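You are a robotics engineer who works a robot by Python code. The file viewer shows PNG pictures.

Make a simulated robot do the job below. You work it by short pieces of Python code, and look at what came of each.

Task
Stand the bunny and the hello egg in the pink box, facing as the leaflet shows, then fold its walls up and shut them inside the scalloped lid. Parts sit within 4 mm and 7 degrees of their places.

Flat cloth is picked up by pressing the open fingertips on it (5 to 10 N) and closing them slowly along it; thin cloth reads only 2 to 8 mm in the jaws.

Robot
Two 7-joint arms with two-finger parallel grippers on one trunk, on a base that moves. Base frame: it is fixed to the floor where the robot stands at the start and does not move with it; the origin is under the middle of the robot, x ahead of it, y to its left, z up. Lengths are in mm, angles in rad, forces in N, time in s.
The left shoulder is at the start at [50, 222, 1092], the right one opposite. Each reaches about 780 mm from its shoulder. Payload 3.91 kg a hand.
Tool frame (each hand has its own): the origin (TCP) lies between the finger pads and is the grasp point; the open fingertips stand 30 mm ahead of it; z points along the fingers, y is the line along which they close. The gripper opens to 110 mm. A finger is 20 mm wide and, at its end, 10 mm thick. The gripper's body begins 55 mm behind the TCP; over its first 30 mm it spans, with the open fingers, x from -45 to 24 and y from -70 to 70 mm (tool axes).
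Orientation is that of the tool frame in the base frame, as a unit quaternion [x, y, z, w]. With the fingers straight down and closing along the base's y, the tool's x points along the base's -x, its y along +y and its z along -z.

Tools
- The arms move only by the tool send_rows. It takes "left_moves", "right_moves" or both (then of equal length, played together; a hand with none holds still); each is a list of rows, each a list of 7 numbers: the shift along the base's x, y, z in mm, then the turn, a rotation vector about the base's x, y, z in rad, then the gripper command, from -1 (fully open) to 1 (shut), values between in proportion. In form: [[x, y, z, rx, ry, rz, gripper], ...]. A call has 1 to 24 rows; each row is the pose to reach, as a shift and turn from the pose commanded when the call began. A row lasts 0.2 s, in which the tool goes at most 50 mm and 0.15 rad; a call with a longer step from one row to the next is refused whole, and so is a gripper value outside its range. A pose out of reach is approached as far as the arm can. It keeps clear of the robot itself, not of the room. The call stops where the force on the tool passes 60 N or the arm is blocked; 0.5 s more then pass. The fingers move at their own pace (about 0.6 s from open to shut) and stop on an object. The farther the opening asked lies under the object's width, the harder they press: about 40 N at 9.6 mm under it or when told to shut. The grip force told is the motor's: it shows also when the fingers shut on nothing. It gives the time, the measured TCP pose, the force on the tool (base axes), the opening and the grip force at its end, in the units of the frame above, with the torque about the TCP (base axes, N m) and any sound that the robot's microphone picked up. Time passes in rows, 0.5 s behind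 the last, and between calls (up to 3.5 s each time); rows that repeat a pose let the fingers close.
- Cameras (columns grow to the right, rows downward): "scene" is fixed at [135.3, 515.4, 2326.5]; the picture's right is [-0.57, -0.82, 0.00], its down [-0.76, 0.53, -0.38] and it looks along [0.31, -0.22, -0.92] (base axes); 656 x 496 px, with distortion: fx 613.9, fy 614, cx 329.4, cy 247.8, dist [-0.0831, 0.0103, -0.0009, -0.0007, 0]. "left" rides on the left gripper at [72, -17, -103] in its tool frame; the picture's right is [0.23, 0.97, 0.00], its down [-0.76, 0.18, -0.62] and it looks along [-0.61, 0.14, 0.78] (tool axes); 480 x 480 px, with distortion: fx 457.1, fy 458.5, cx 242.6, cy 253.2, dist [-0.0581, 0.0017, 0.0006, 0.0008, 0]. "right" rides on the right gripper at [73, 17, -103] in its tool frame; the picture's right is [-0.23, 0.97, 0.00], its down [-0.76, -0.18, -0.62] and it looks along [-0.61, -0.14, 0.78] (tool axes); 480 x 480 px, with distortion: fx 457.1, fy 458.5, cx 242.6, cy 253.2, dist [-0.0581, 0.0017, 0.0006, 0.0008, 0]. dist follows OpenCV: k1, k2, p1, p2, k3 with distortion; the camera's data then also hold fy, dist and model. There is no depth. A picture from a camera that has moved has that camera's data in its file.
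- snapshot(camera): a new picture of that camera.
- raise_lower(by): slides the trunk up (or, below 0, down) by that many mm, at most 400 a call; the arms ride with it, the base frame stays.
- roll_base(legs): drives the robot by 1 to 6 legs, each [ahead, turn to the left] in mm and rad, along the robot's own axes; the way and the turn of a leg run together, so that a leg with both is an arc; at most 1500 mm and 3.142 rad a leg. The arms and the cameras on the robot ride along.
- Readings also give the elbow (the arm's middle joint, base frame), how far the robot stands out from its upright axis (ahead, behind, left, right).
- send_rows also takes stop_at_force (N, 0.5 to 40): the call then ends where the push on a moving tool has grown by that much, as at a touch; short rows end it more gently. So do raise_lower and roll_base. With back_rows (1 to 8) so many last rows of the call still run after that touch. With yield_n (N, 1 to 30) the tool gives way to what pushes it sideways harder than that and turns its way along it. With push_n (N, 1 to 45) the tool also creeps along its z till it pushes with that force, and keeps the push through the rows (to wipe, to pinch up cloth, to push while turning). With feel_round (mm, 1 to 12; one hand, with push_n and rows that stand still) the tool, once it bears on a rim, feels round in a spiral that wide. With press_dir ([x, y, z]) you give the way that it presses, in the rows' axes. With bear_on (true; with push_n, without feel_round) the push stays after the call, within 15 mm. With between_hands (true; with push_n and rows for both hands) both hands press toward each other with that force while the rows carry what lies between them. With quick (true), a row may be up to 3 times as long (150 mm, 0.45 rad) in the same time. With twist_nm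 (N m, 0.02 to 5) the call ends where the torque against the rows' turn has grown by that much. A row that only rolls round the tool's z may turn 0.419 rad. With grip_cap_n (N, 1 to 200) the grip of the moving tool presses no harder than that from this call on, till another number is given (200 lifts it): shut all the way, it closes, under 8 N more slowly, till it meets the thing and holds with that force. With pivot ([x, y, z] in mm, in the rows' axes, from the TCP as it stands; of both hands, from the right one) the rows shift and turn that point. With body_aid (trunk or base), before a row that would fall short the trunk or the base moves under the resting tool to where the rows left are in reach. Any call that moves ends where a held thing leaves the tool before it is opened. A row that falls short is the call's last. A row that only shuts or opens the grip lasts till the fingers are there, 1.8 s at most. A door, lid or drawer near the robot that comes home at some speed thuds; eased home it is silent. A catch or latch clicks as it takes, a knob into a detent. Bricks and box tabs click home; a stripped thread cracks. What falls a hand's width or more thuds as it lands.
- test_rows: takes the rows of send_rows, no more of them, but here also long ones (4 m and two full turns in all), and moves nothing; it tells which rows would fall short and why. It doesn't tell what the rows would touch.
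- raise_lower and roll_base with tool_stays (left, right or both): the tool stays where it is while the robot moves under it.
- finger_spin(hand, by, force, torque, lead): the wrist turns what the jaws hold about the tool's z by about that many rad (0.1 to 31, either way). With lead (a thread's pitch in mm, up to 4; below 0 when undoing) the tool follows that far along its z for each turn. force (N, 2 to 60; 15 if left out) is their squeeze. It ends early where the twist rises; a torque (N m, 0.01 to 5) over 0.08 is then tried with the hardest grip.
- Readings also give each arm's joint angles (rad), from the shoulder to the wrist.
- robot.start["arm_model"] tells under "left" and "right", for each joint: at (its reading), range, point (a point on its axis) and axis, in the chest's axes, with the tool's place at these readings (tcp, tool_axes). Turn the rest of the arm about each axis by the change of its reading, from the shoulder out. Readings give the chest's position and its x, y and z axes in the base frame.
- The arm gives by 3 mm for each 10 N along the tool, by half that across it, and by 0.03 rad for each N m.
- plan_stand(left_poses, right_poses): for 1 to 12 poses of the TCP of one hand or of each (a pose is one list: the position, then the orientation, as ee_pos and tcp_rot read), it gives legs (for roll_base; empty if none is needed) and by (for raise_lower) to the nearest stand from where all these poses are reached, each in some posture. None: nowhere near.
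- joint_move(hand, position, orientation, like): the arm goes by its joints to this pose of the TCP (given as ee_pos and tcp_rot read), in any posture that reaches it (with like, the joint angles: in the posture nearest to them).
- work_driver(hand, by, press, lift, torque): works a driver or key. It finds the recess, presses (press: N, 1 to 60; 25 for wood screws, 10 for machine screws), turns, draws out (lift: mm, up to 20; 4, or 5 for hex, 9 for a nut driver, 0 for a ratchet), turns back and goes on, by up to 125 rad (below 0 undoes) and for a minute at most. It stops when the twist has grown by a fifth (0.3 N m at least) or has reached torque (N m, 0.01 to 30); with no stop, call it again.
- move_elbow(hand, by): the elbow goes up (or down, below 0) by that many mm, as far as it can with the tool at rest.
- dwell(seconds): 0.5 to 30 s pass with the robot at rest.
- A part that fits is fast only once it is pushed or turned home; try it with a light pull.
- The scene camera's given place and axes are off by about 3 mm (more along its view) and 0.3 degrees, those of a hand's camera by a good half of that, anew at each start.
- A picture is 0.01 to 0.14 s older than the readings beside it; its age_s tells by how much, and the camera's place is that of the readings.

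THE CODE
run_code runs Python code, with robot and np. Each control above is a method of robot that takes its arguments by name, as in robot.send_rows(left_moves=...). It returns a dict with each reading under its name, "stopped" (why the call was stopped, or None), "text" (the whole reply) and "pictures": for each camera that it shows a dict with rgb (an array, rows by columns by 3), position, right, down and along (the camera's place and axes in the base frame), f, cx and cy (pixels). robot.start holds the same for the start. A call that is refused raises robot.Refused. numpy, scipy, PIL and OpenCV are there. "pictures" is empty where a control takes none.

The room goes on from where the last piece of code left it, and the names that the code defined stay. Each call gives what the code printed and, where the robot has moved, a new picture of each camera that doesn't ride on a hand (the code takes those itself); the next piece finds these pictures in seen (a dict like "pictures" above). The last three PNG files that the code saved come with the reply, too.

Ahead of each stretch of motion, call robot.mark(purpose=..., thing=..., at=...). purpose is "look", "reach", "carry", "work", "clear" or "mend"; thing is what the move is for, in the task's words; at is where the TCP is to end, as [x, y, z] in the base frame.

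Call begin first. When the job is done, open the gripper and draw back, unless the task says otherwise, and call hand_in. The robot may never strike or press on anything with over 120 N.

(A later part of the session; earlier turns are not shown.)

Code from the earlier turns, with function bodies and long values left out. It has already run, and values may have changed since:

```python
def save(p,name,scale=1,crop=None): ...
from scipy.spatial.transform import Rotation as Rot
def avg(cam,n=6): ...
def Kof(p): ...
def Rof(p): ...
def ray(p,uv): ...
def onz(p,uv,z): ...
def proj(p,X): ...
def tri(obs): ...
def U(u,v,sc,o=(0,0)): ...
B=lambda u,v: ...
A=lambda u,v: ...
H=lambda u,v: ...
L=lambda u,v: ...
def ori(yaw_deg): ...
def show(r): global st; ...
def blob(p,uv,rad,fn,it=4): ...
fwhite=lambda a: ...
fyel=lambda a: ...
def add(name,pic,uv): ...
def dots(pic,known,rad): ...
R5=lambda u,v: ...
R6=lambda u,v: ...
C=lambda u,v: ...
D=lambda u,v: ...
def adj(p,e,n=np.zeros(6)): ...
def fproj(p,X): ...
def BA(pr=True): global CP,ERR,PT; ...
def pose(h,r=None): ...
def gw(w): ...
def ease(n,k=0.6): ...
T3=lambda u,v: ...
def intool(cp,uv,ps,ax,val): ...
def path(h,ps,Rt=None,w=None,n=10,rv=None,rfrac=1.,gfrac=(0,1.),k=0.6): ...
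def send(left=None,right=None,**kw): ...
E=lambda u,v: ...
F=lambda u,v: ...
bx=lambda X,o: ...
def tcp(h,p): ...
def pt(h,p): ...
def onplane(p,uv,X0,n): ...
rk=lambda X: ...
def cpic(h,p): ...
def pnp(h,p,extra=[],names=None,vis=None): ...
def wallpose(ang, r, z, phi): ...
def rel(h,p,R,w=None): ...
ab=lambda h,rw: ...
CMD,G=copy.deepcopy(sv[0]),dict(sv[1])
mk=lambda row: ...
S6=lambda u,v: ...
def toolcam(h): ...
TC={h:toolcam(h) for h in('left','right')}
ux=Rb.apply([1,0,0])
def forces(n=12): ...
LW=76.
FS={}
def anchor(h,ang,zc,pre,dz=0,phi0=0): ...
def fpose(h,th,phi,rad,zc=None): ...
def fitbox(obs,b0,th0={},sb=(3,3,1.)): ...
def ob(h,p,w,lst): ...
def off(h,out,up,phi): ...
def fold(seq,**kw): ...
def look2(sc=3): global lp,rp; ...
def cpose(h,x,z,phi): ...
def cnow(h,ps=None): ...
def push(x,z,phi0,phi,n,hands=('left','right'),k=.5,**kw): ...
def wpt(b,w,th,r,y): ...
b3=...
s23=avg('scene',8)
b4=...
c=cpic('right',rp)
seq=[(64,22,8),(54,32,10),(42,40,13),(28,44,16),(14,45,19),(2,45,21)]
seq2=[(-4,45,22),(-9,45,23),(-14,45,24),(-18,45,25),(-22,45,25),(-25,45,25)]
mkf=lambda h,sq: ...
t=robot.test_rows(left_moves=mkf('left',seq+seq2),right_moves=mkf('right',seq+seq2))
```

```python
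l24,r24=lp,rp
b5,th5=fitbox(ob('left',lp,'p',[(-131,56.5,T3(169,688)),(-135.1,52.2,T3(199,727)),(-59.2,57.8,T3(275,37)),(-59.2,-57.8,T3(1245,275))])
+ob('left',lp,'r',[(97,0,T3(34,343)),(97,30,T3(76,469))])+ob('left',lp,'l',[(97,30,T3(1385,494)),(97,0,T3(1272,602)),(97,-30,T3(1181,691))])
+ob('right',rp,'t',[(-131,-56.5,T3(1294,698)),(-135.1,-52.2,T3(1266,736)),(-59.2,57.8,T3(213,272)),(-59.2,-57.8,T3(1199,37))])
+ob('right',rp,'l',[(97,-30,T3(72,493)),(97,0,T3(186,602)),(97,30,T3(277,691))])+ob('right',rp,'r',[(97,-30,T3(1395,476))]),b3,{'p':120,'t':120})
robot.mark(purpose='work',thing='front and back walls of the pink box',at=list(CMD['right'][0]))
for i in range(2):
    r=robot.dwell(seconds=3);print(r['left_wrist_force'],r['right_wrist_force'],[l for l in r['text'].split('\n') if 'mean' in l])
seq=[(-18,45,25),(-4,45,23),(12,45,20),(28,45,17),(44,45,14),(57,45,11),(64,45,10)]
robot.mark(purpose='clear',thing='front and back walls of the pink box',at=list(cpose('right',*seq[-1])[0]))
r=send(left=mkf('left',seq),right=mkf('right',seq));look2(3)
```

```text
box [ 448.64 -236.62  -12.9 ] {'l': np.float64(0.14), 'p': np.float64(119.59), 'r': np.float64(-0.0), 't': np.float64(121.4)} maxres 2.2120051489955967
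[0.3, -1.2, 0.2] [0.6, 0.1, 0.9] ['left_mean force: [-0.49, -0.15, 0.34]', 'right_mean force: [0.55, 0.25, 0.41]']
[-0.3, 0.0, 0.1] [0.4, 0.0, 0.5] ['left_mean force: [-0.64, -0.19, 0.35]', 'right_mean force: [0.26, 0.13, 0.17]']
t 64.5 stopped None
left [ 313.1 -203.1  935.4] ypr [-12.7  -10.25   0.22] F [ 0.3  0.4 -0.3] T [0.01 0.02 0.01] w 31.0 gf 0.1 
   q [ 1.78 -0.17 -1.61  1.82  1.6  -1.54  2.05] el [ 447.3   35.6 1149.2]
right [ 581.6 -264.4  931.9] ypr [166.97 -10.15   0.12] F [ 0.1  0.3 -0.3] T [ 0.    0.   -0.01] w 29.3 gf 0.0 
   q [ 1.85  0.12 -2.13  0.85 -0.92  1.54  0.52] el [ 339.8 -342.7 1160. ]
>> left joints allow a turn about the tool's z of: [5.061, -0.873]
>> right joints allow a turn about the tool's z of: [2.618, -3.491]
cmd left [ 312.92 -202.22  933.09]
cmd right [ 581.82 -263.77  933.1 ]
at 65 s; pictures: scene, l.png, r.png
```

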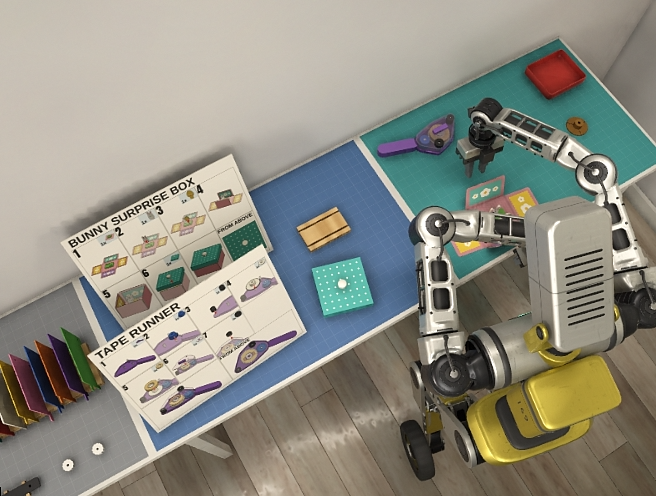

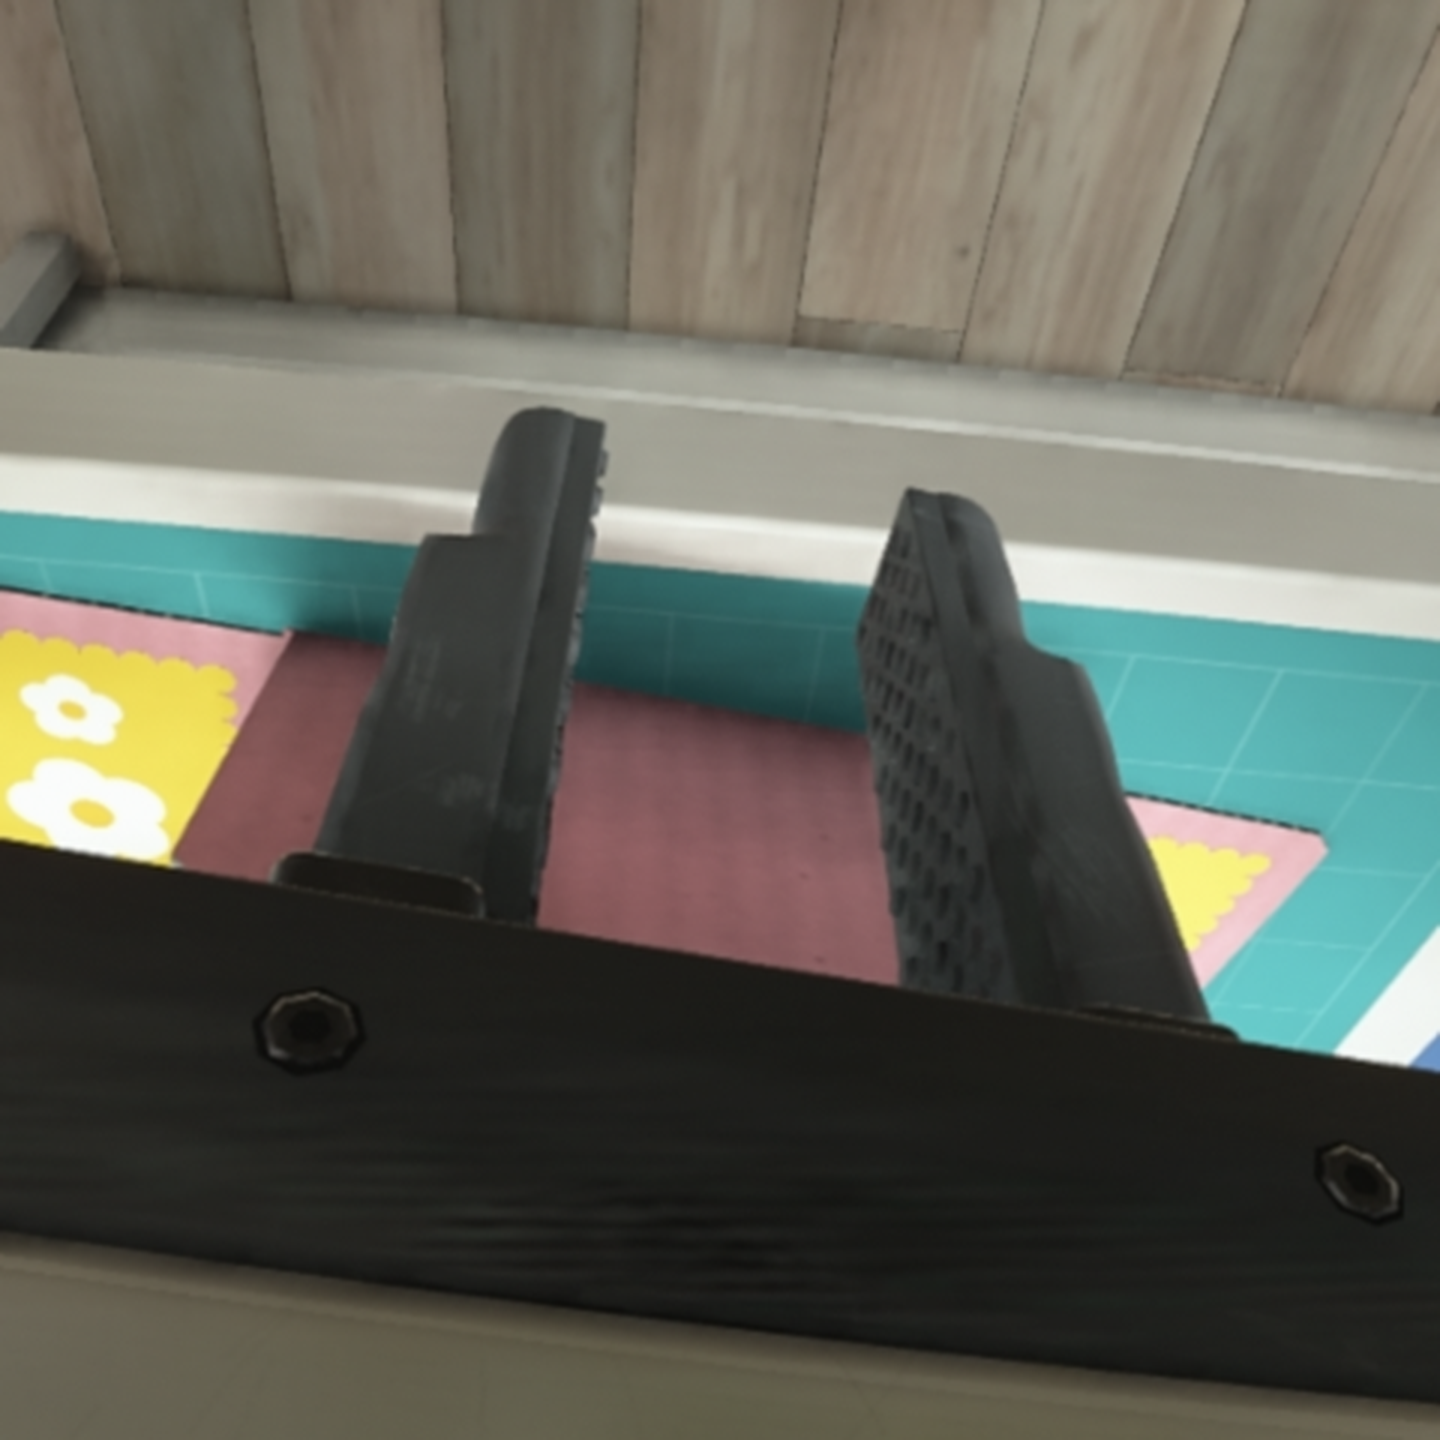

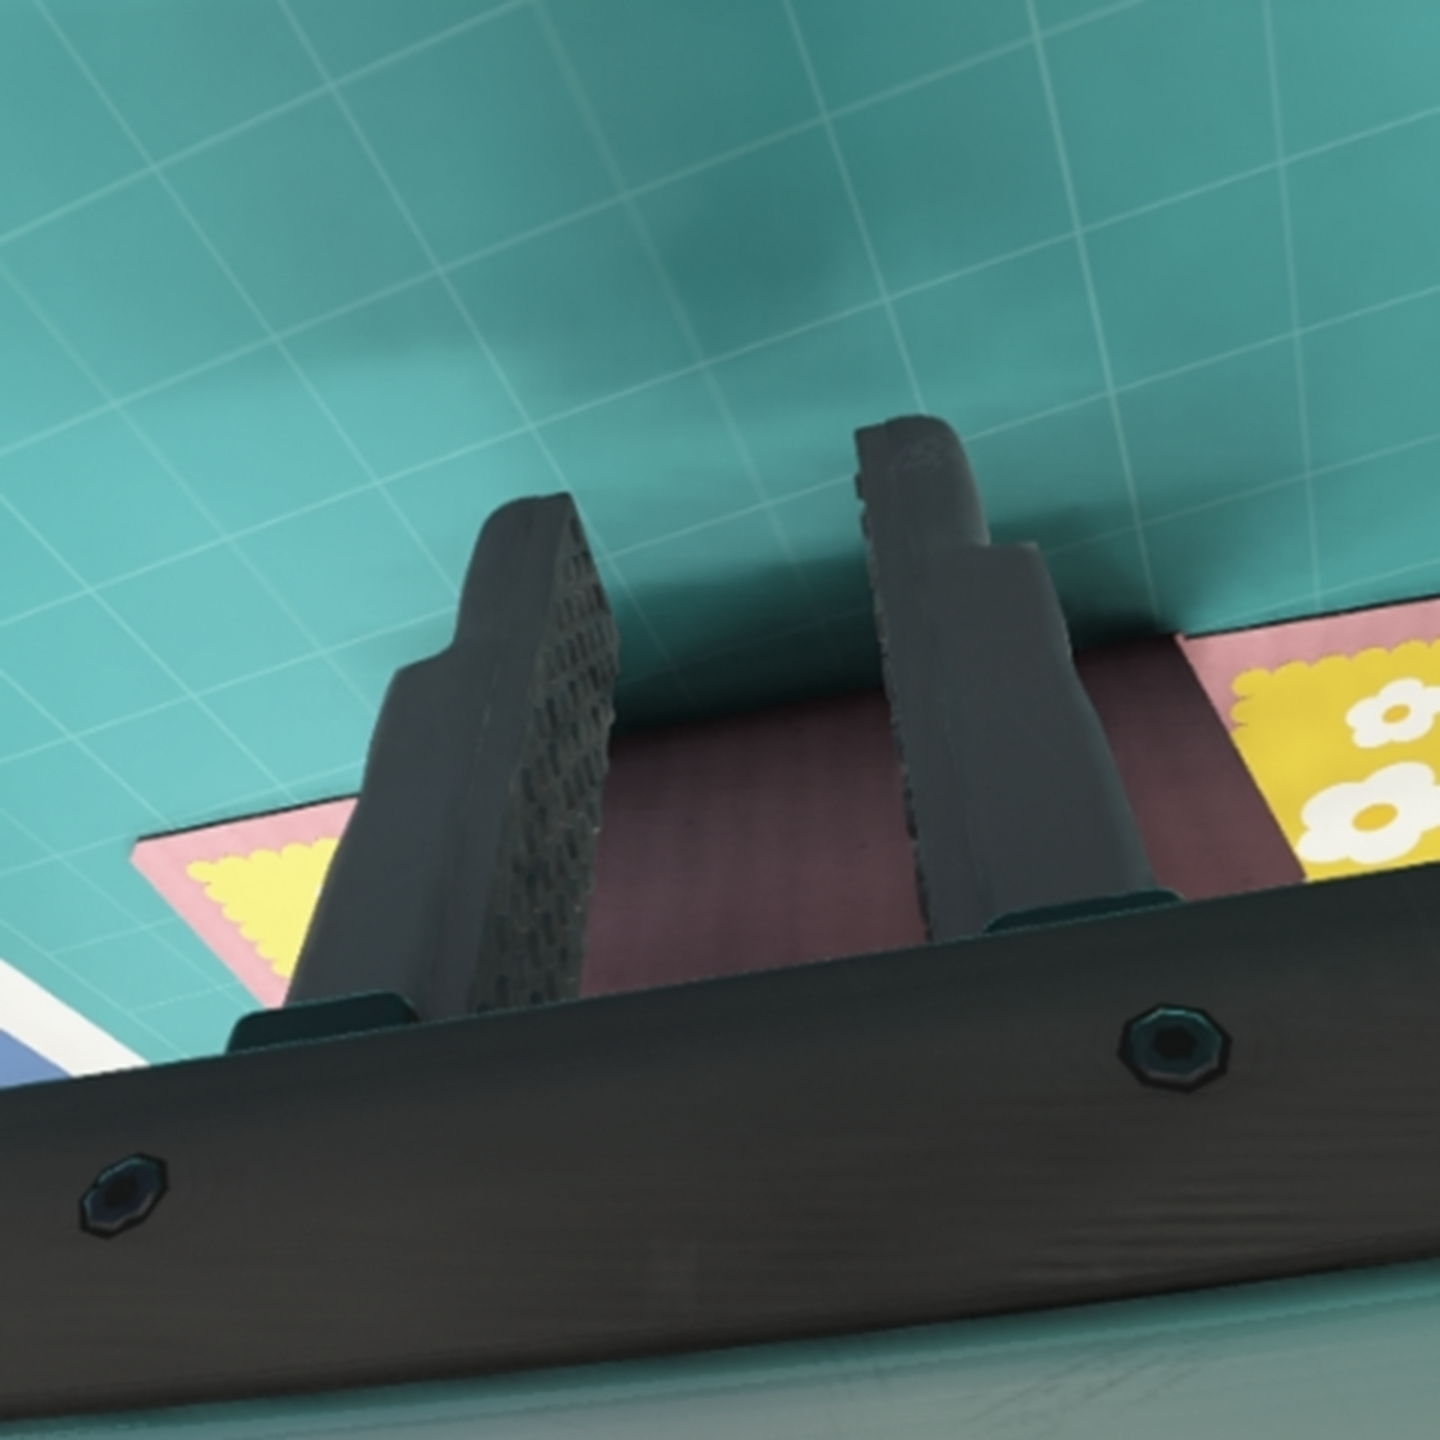

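```python
l25,r25=lp,rp
s25=avg('scene',8);save(s25,'a.png',10,(430,165,550,285))
b6,th6=fitbox(ob('left',lp,'p',[(-131,56.5,T3(170,859)),(-59.2,57.8,T3(293,631))])+ob('left',lp,'r',[(97,-30,T3(72,710)),(97,0,T3(93,813))])+ob('left',lp,'l',[(131,56.5,T3(1319,835))])+ob('right',rp,'l',[(131,-56.5,T3(138,842))])+ob('right',rp,'t',[(-59.2,-57.8,T3(1172,632))])+ob('right',rp,'r',[(97,30,T3(1398,713)),(97,0,T3(1375,816))]),b5,{'p':70,'t':70})
c=cpic('right',rp)
for th in(68,70,72,74,76,78):
    a,b_=fproj(c,[wpt(b6,'t',th,-59.2,-57.8),wpt(b6,'t',th,-131,-56.5)]);print(th,(b_[1]-a[1])/(b_[0]-a[0]),(880-632)/(1306-1172),(fproj(CP['s0'],wpt(b6,'t',th,97,0))[0]-[430,165]+.5)*10)
```

```text
box [ 448.98 -236.19  -13.02] {'l': np.float64(-0.28), 'p': np.float64(68.3), 'r': np.float64(0.05), 't': np.float64(59.23)} maxres 1.4104890770232714
68 1.706568495370014 1.8507462686567164 [552.11 268.48]
70 1.8293098096970342 1.8507462686567164 [554.69 271.55]
72 1.9496425892090163 1.8507462686567164 [557.26 274.75]
74 2.067969225677012 1.8507462686567164 [559.82 278.07]
76 2.1846632781808553 1.8507462686567164 [562.36 281.51]
78 2.300074948543702 1.8507462686567164 [564.88 285.07]
at 65 s; pictures: a.png
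```

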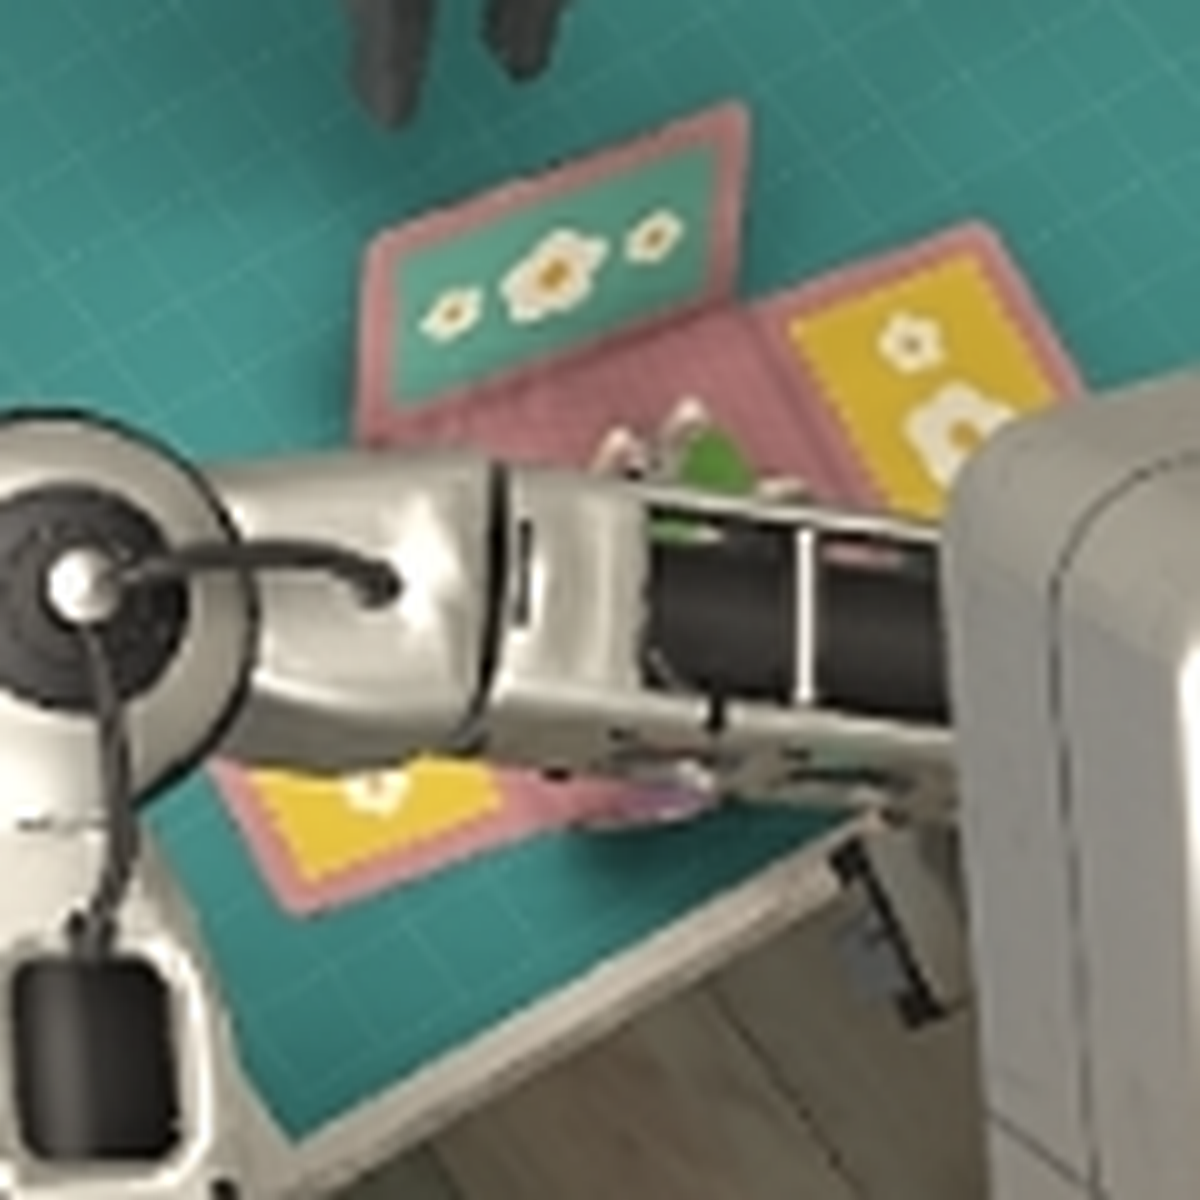

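```python
BC=np.array([448.9,-236.3,861.8]);BY=-13.0;Rb=Rot.from_euler('z',BY,degrees=True);ux=Rb.apply([1,0,0]);uy=Rb.apply([0,1,0]);ZT=859.9
def arc(h,a0):
    return [rel(h,*wallpose(a0-90*s,123+17*min(1,s*1.5),ZT+45-33*s**2,10*(1-s)-0.5*s)) for s in ease(13,.4)]
La,Ra=arc('left',BY+180),arc('right',BY)
ex=[(135,ZT,0),(133,ZT+12,8),(110,ZT+50,12),(60,ZT+45,21),(35,ZT+45,25)]
t=robot.test_rows(left_moves=La+[rel('left',*wallpose(BY+90,*e)) for e in ex],right_moves=Ra+[rel('right',*wallpose(BY-90,*e)) for e in ex]);print(t['text'])
print(np.array(La[:2]),np.array(Ra[:2]))
```

```text
every row is in reach
[[ 3.48  8.36 -0.33 -0.    0.01 -0.08  0.45]
 [ 7.27 22.15 -0.52  0.    0.03 -0.18  0.45]] [[ -0.41 -14.98  -0.34   0.    -0.01  -0.09   0.45]
 [ -4.21 -28.77  -0.53  -0.    -0.02  -0.19   0.45]]
at 65 s; pictures: scene
```

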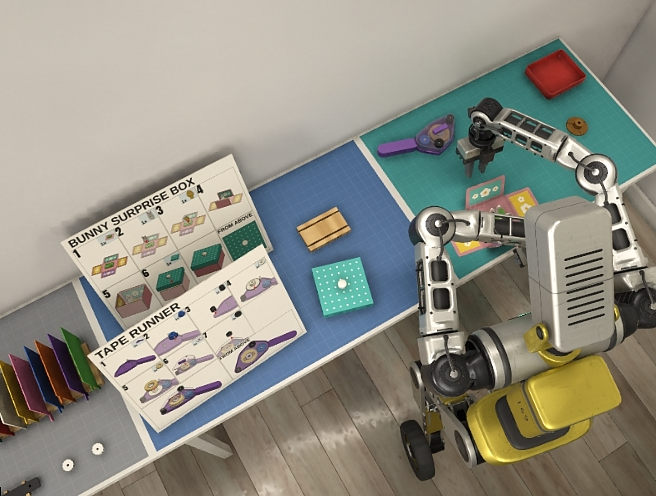

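```python
pl,Rl=wallpose(BY+90,138.5,ZT+1.5,-0.5);pr,Rr_=wallpose(BY-90,138.5,ZT+1.5,-0.5)
robot.mark(purpose='reach',thing='side walls of the pink box',at=list(pr))
La2=La+[rel('left',*wallpose(BY+90,139.5,ZT+6,-0.5)),rel('left',*wallpose(BY+90,139,ZT+2.5,-0.5))]
Ra2=Ra+[rel('right',*wallpose(BY-90,139.5,ZT+6,-0.5)),rel('right',*wallpose(BY-90,139,ZT+2.5,-0.5))]
r=send(left=La2,right=Ra2);look2(3)
```

```text
t 67.9 stopped None
left [481.5 -91.4 893.1] ypr [-102.75    0.55   -0.14] F [-0.2 -0.3 -0.1] T [-0.01 -0.03 -0.01] w 31.0 gf 0.1 
   q [ 1.62  0.39 -1.65  1.78  1.6  -1.51 -0.11] el [ 494.2  194.7 1103.7]
right [ 415.4 -382.2  892.3] ypr [77.18  0.3  -0.2 ] F [-0.5 -0.4  0.1] T [-0.02  0.03 -0.02] w 29.3 gf 0.0 
   q [ 2.04  0.92 -2.2   1.89 -1.38  1.25  2.35] el [ 169.4 -509.7 1169.1]
>> left joints allow a turn about the tool's z of: [2.793, -3.142]
>> right joints allow a turn about the tool's z of: [0.698, -5.236]
cmd left [482.36 -91.37 892.49]
cmd right [ 415.44 -381.23  892.49]
at 68 s; pictures: scene, l.png, r.png
```

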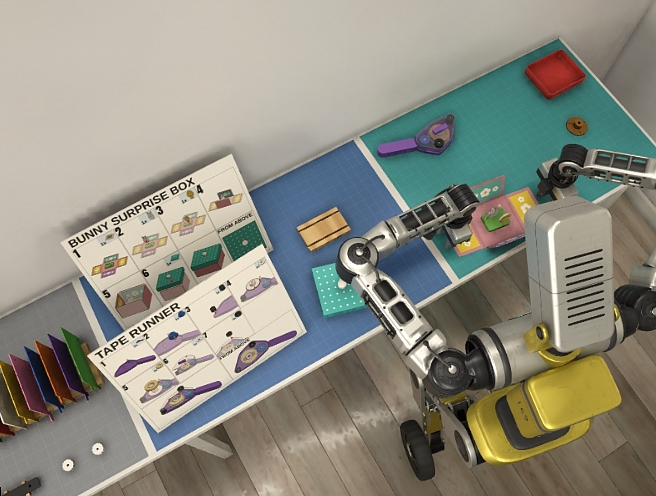

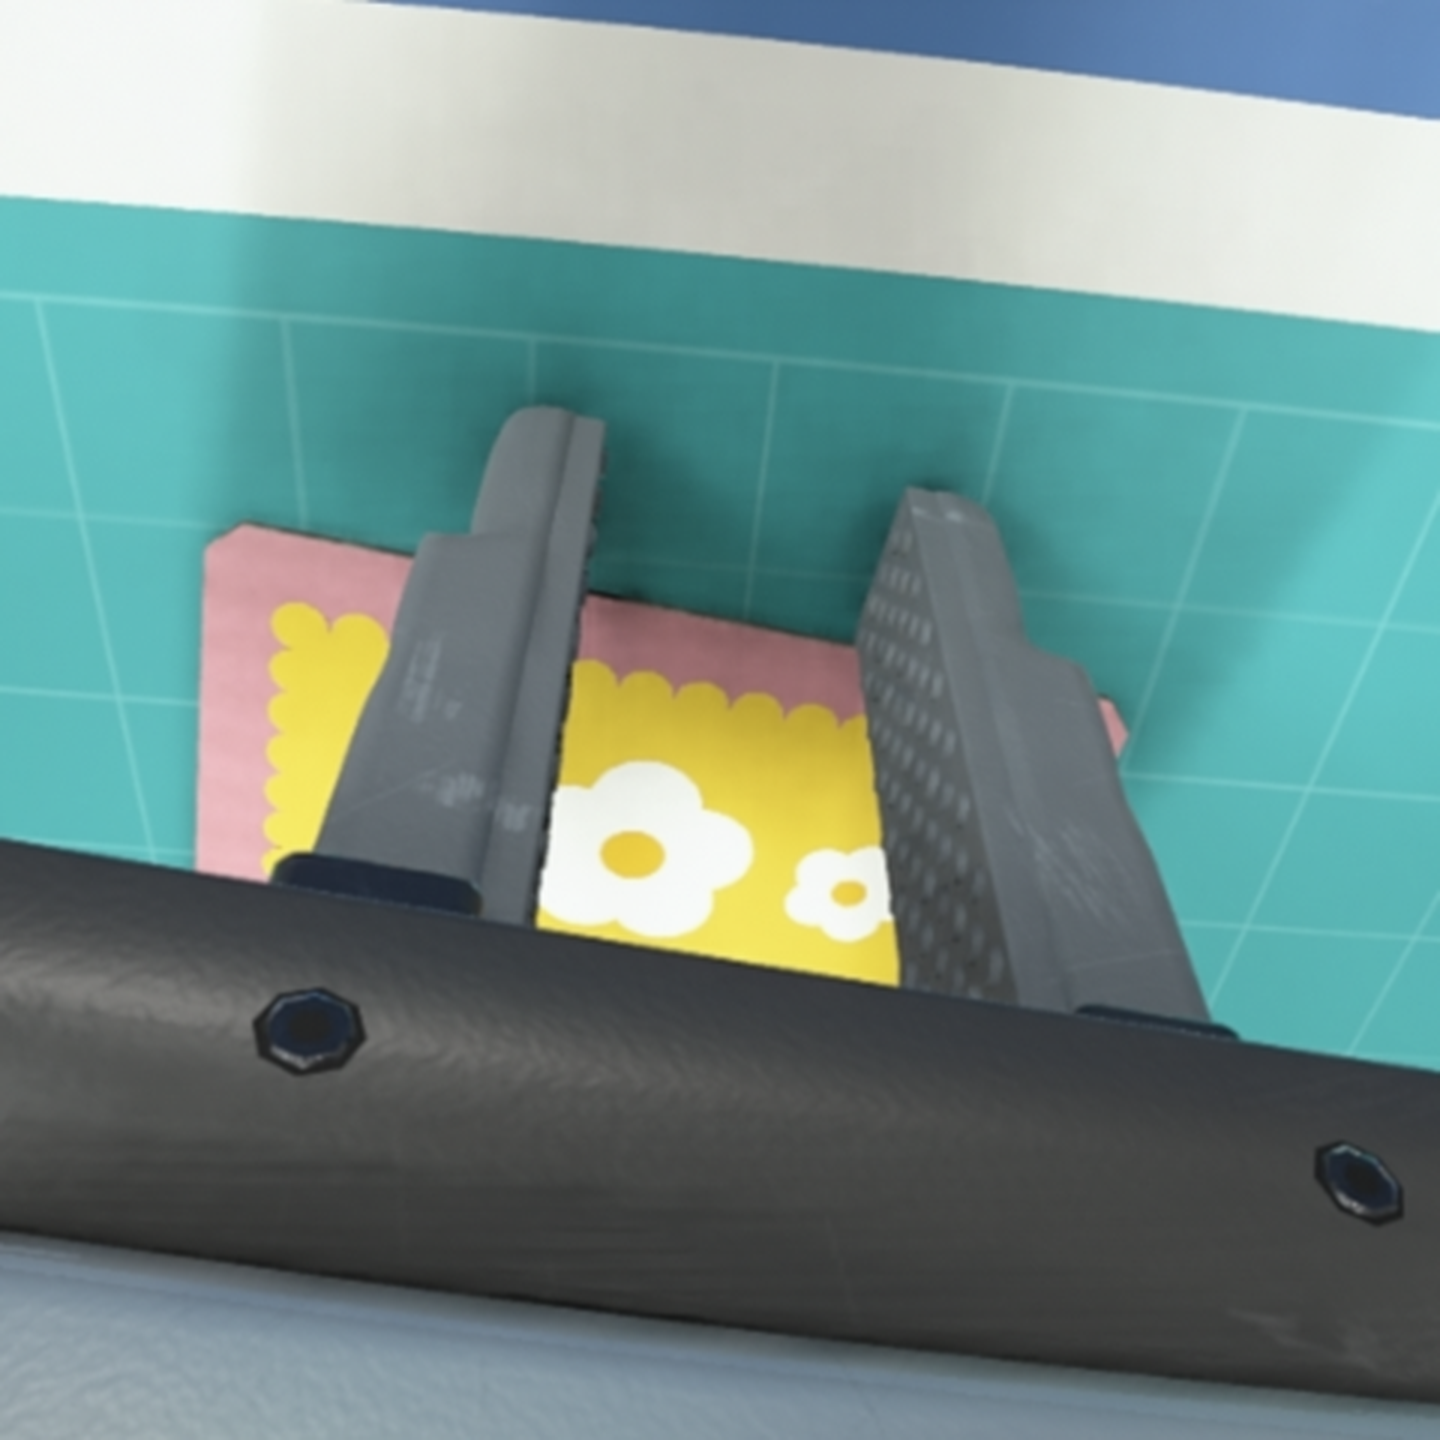

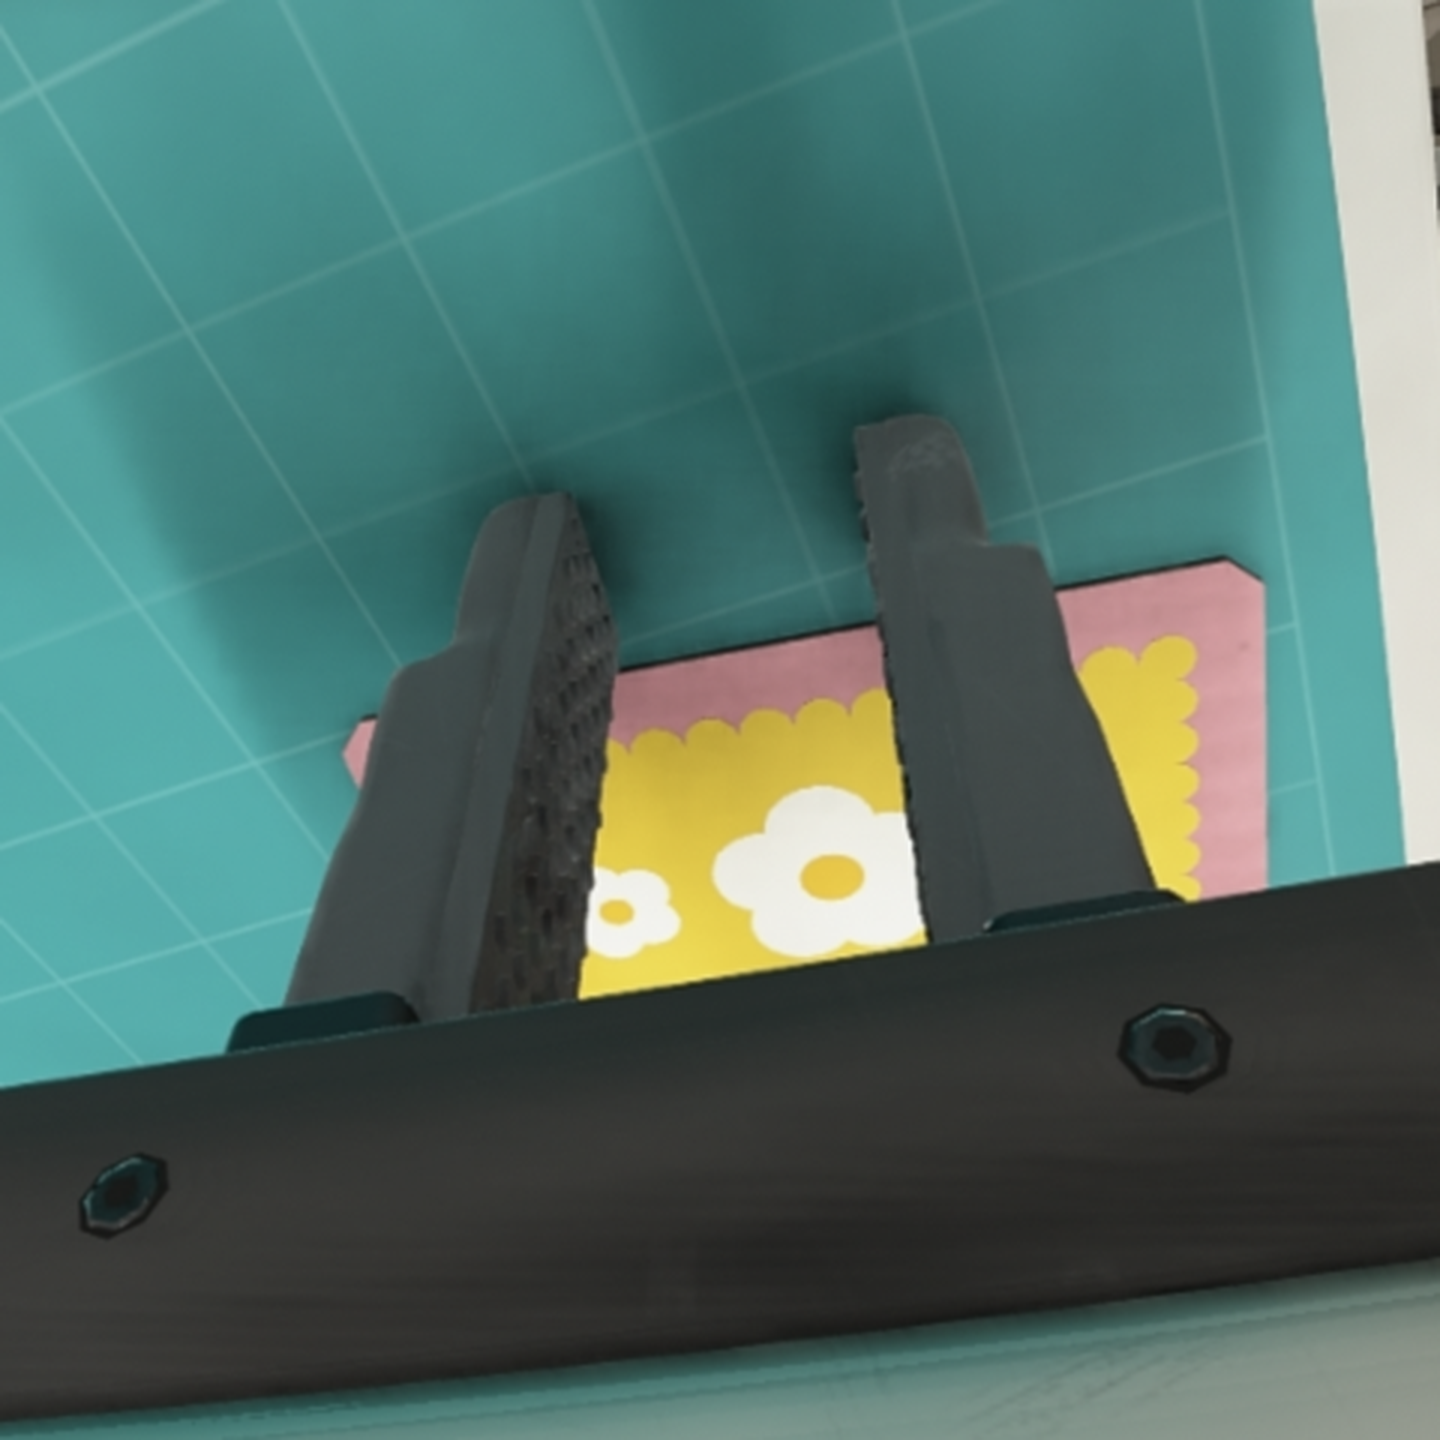

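```python
gl=[onz(TC['left'],uv,31.6) for uv in(T3(245,527),T3(595,596),T3(853,648))];gr=[onz(TC['right'],uv,31.0) for uv in(T3(620,675),T3(874,626),T3(1226,560))]
print(np.array(gl),np.array(gr))
gL=-gl[1][0]-10.3;gR=-gr[1][0]-10.6;print(gL,gR)
def closein(h,u,g,dz): return [[*(-u*d+[0,0,-z]),0,0,0,G[h]] for d,z in((0.3,dz*.6),(0.8,dz),(g*.6,dz),(g,dz),(g+.9,dz),(g+1.6,dz))]
robot.mark(purpose='work',thing='side walls of the pink box',at=list(CMD['right'][0]+uy*gR-[0,0,2.3]))
r=send(left=closein('left',uy,gL,3.7),right=closein('right',-uy,gR,3.1));look2(6)
```

```text
[[-12.91 -53.87  31.6 ]
 [-13.08 -14.37  31.6 ]
 [-13.27  16.38  31.6 ]] [[-16.52 -17.85  31.  ]
 [-16.56  12.9   31.  ]
 [-16.75  53.3   31.  ]]
2.7840935059967755 5.961771905805088
t 69.3 stopped None
left [481.7 -95.1 890.5] ypr [-102.59    0.72   -0.16] F [-1.3  4.5  1.3] T [ 0.13  0.   -0.03] w 30.9 gf 0.0 
   q [ 1.61  0.38 -1.66  1.77  1.59 -1.51 -0.1 ] el [ 495.8  186.3 1102.3]
right [ 415.2 -376.9  889.6] ypr [77.34  0.47 -0.21] F [-2.1 -5.3  2.9] T [-0.13  0.06  0.02] w 29.3 gf 0.1 
   q [ 2.02  0.9  -2.19  1.89 -1.39  1.25  2.37] el [ 174.2 -506.6 1168.4]
>> left joints allow a turn about the tool's z of: [2.793, -3.142]
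>> right joints allow a turn about the tool's z of: [0.698, -5.411]
cmd left [481.37 -95.65 888.79]
cmd right [ 417.14 -373.86  889.39]
at 69 s; pictures: scene, l.png, r.png
```

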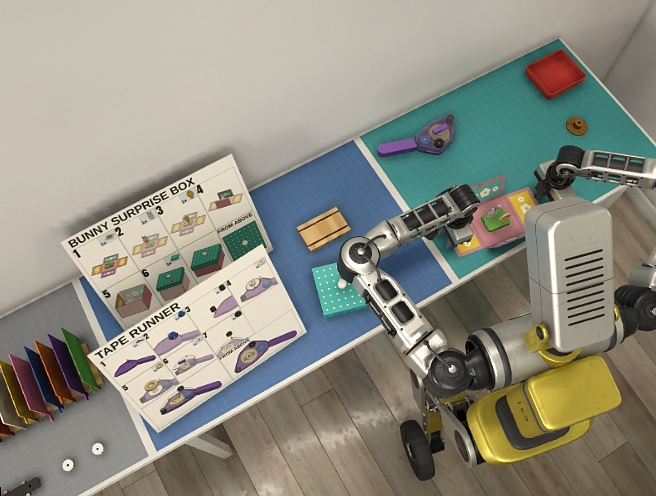

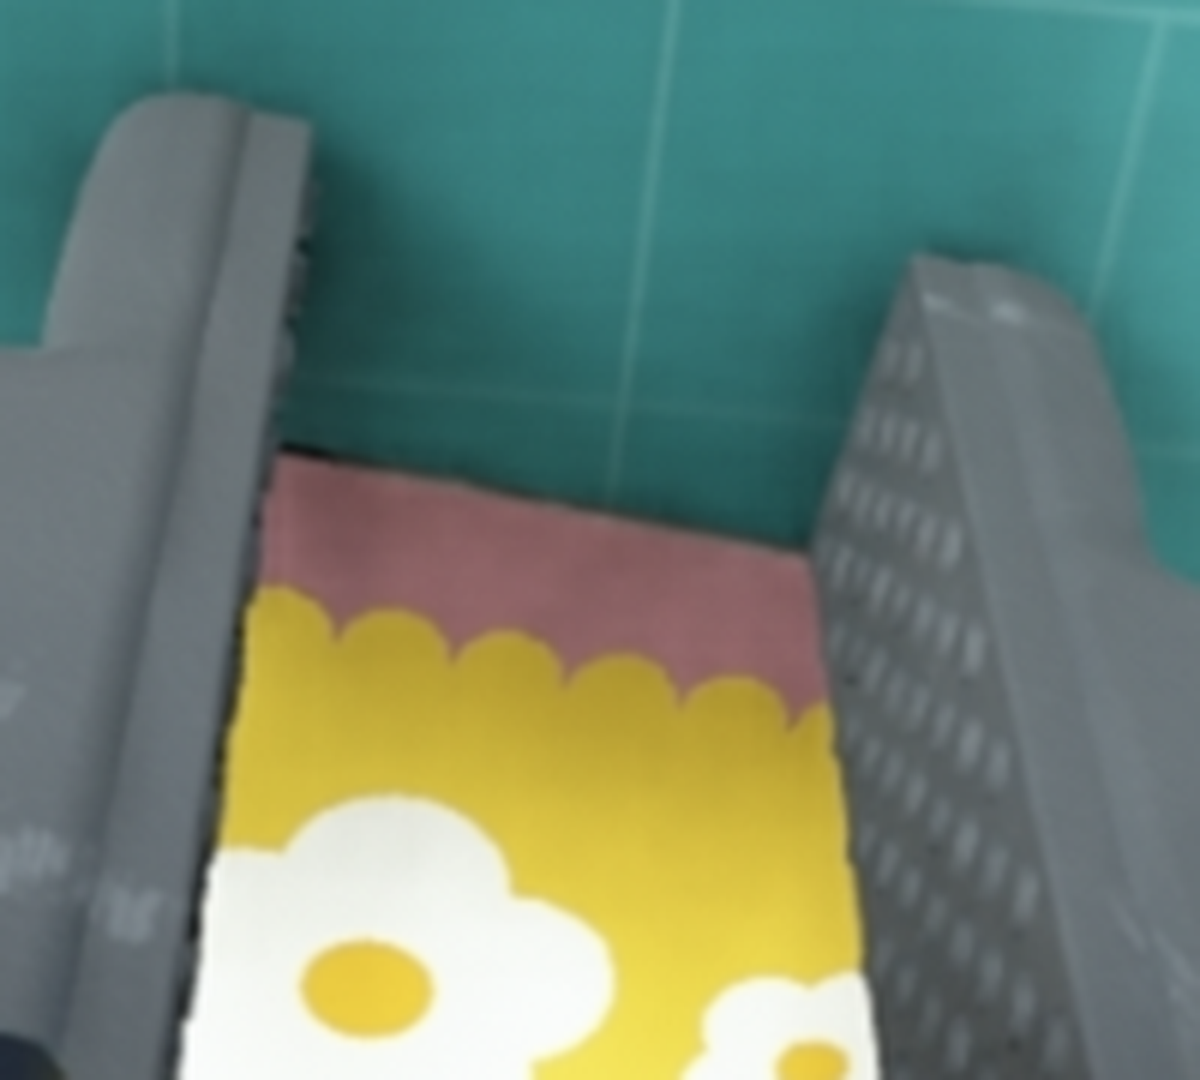

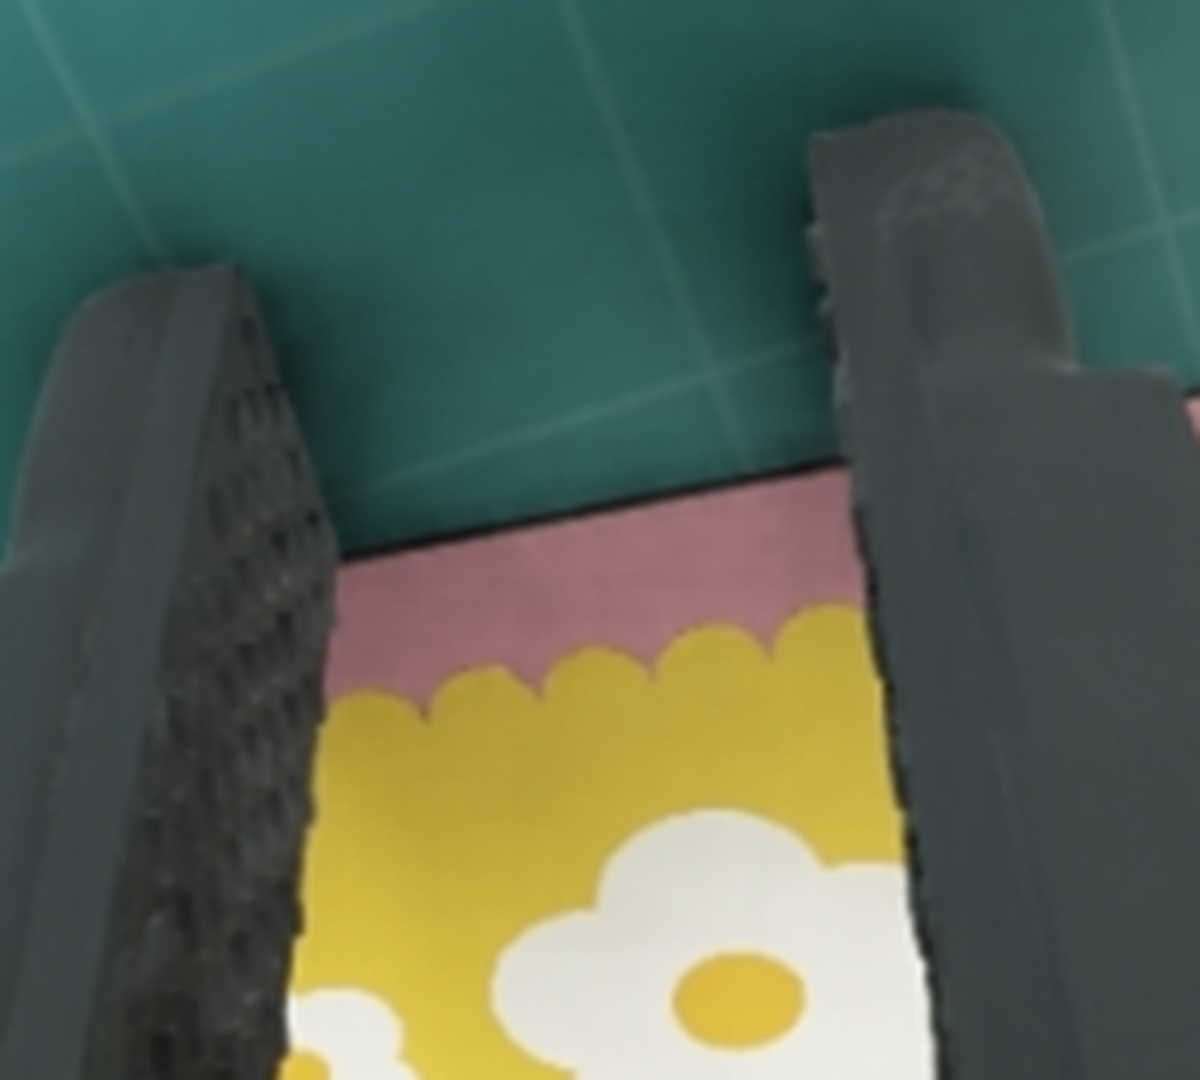

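```python
anchor('left',BY+90,29.5,1.6,0.6,-0.5);anchor('right',BY-90,29.5,1.6,0.8,-0.5)
robot.mark(purpose='work',thing='side walls of the pink box',at=list(fpose('right',45,12,LW-2.5)[0]))
r=fold([(1.2,1.5,LW-1.9),(3.5,4.5,LW-2.1),(6.5,7,LW-2.1),(9,8,LW-2.1)])
pin=(np.dot(r['left_wrist_force'],uy)-np.dot(r['right_wrist_force'],uy))/2;print(pin)
if pin>3:
    r=fold([(t,8+5*(t-9)/36,LW-2.1-0.5*(t-9)/36) for t in(11.5,15,19,23.5,28,33,38,42,45)]);look2(3)
else: look2(3)
```

```text
t 70.5 stopped None
left [482.5 -93.8 900.3] ypr [-103.02   -8.     -0.07] F [-0.8  0.  -0.3] T [-0.02 -0.03  0.02] w 31.0 gf 0.0 
   q [ 1.58  0.48 -1.59  1.84  1.6  -1.41 -0.14] el [ 495.4  221.2 1098. ]
right [ 417.5 -377.1  899.9] ypr [76.97 -8.15  0.11] F [ 0.1 -0.1  0. ] T [-0.01 -0.02 -0.03] w 29.3 gf 0.1 
   q [ 2.01  0.99 -2.15  1.87 -1.28  1.22  2.25] el [ 154.5 -516.1 1156.3]
>> left joints allow a turn about the tool's z of: [2.793, -3.142]
>> right joints allow a turn about the tool's z of: [0.873, -5.236]
cmd left [482.02 -92.86 899.18]
cmd right [ 416.5  -376.64  899.98]
-0.05250947121547749
at 70 s; pictures: scene, l.png, r.png
```

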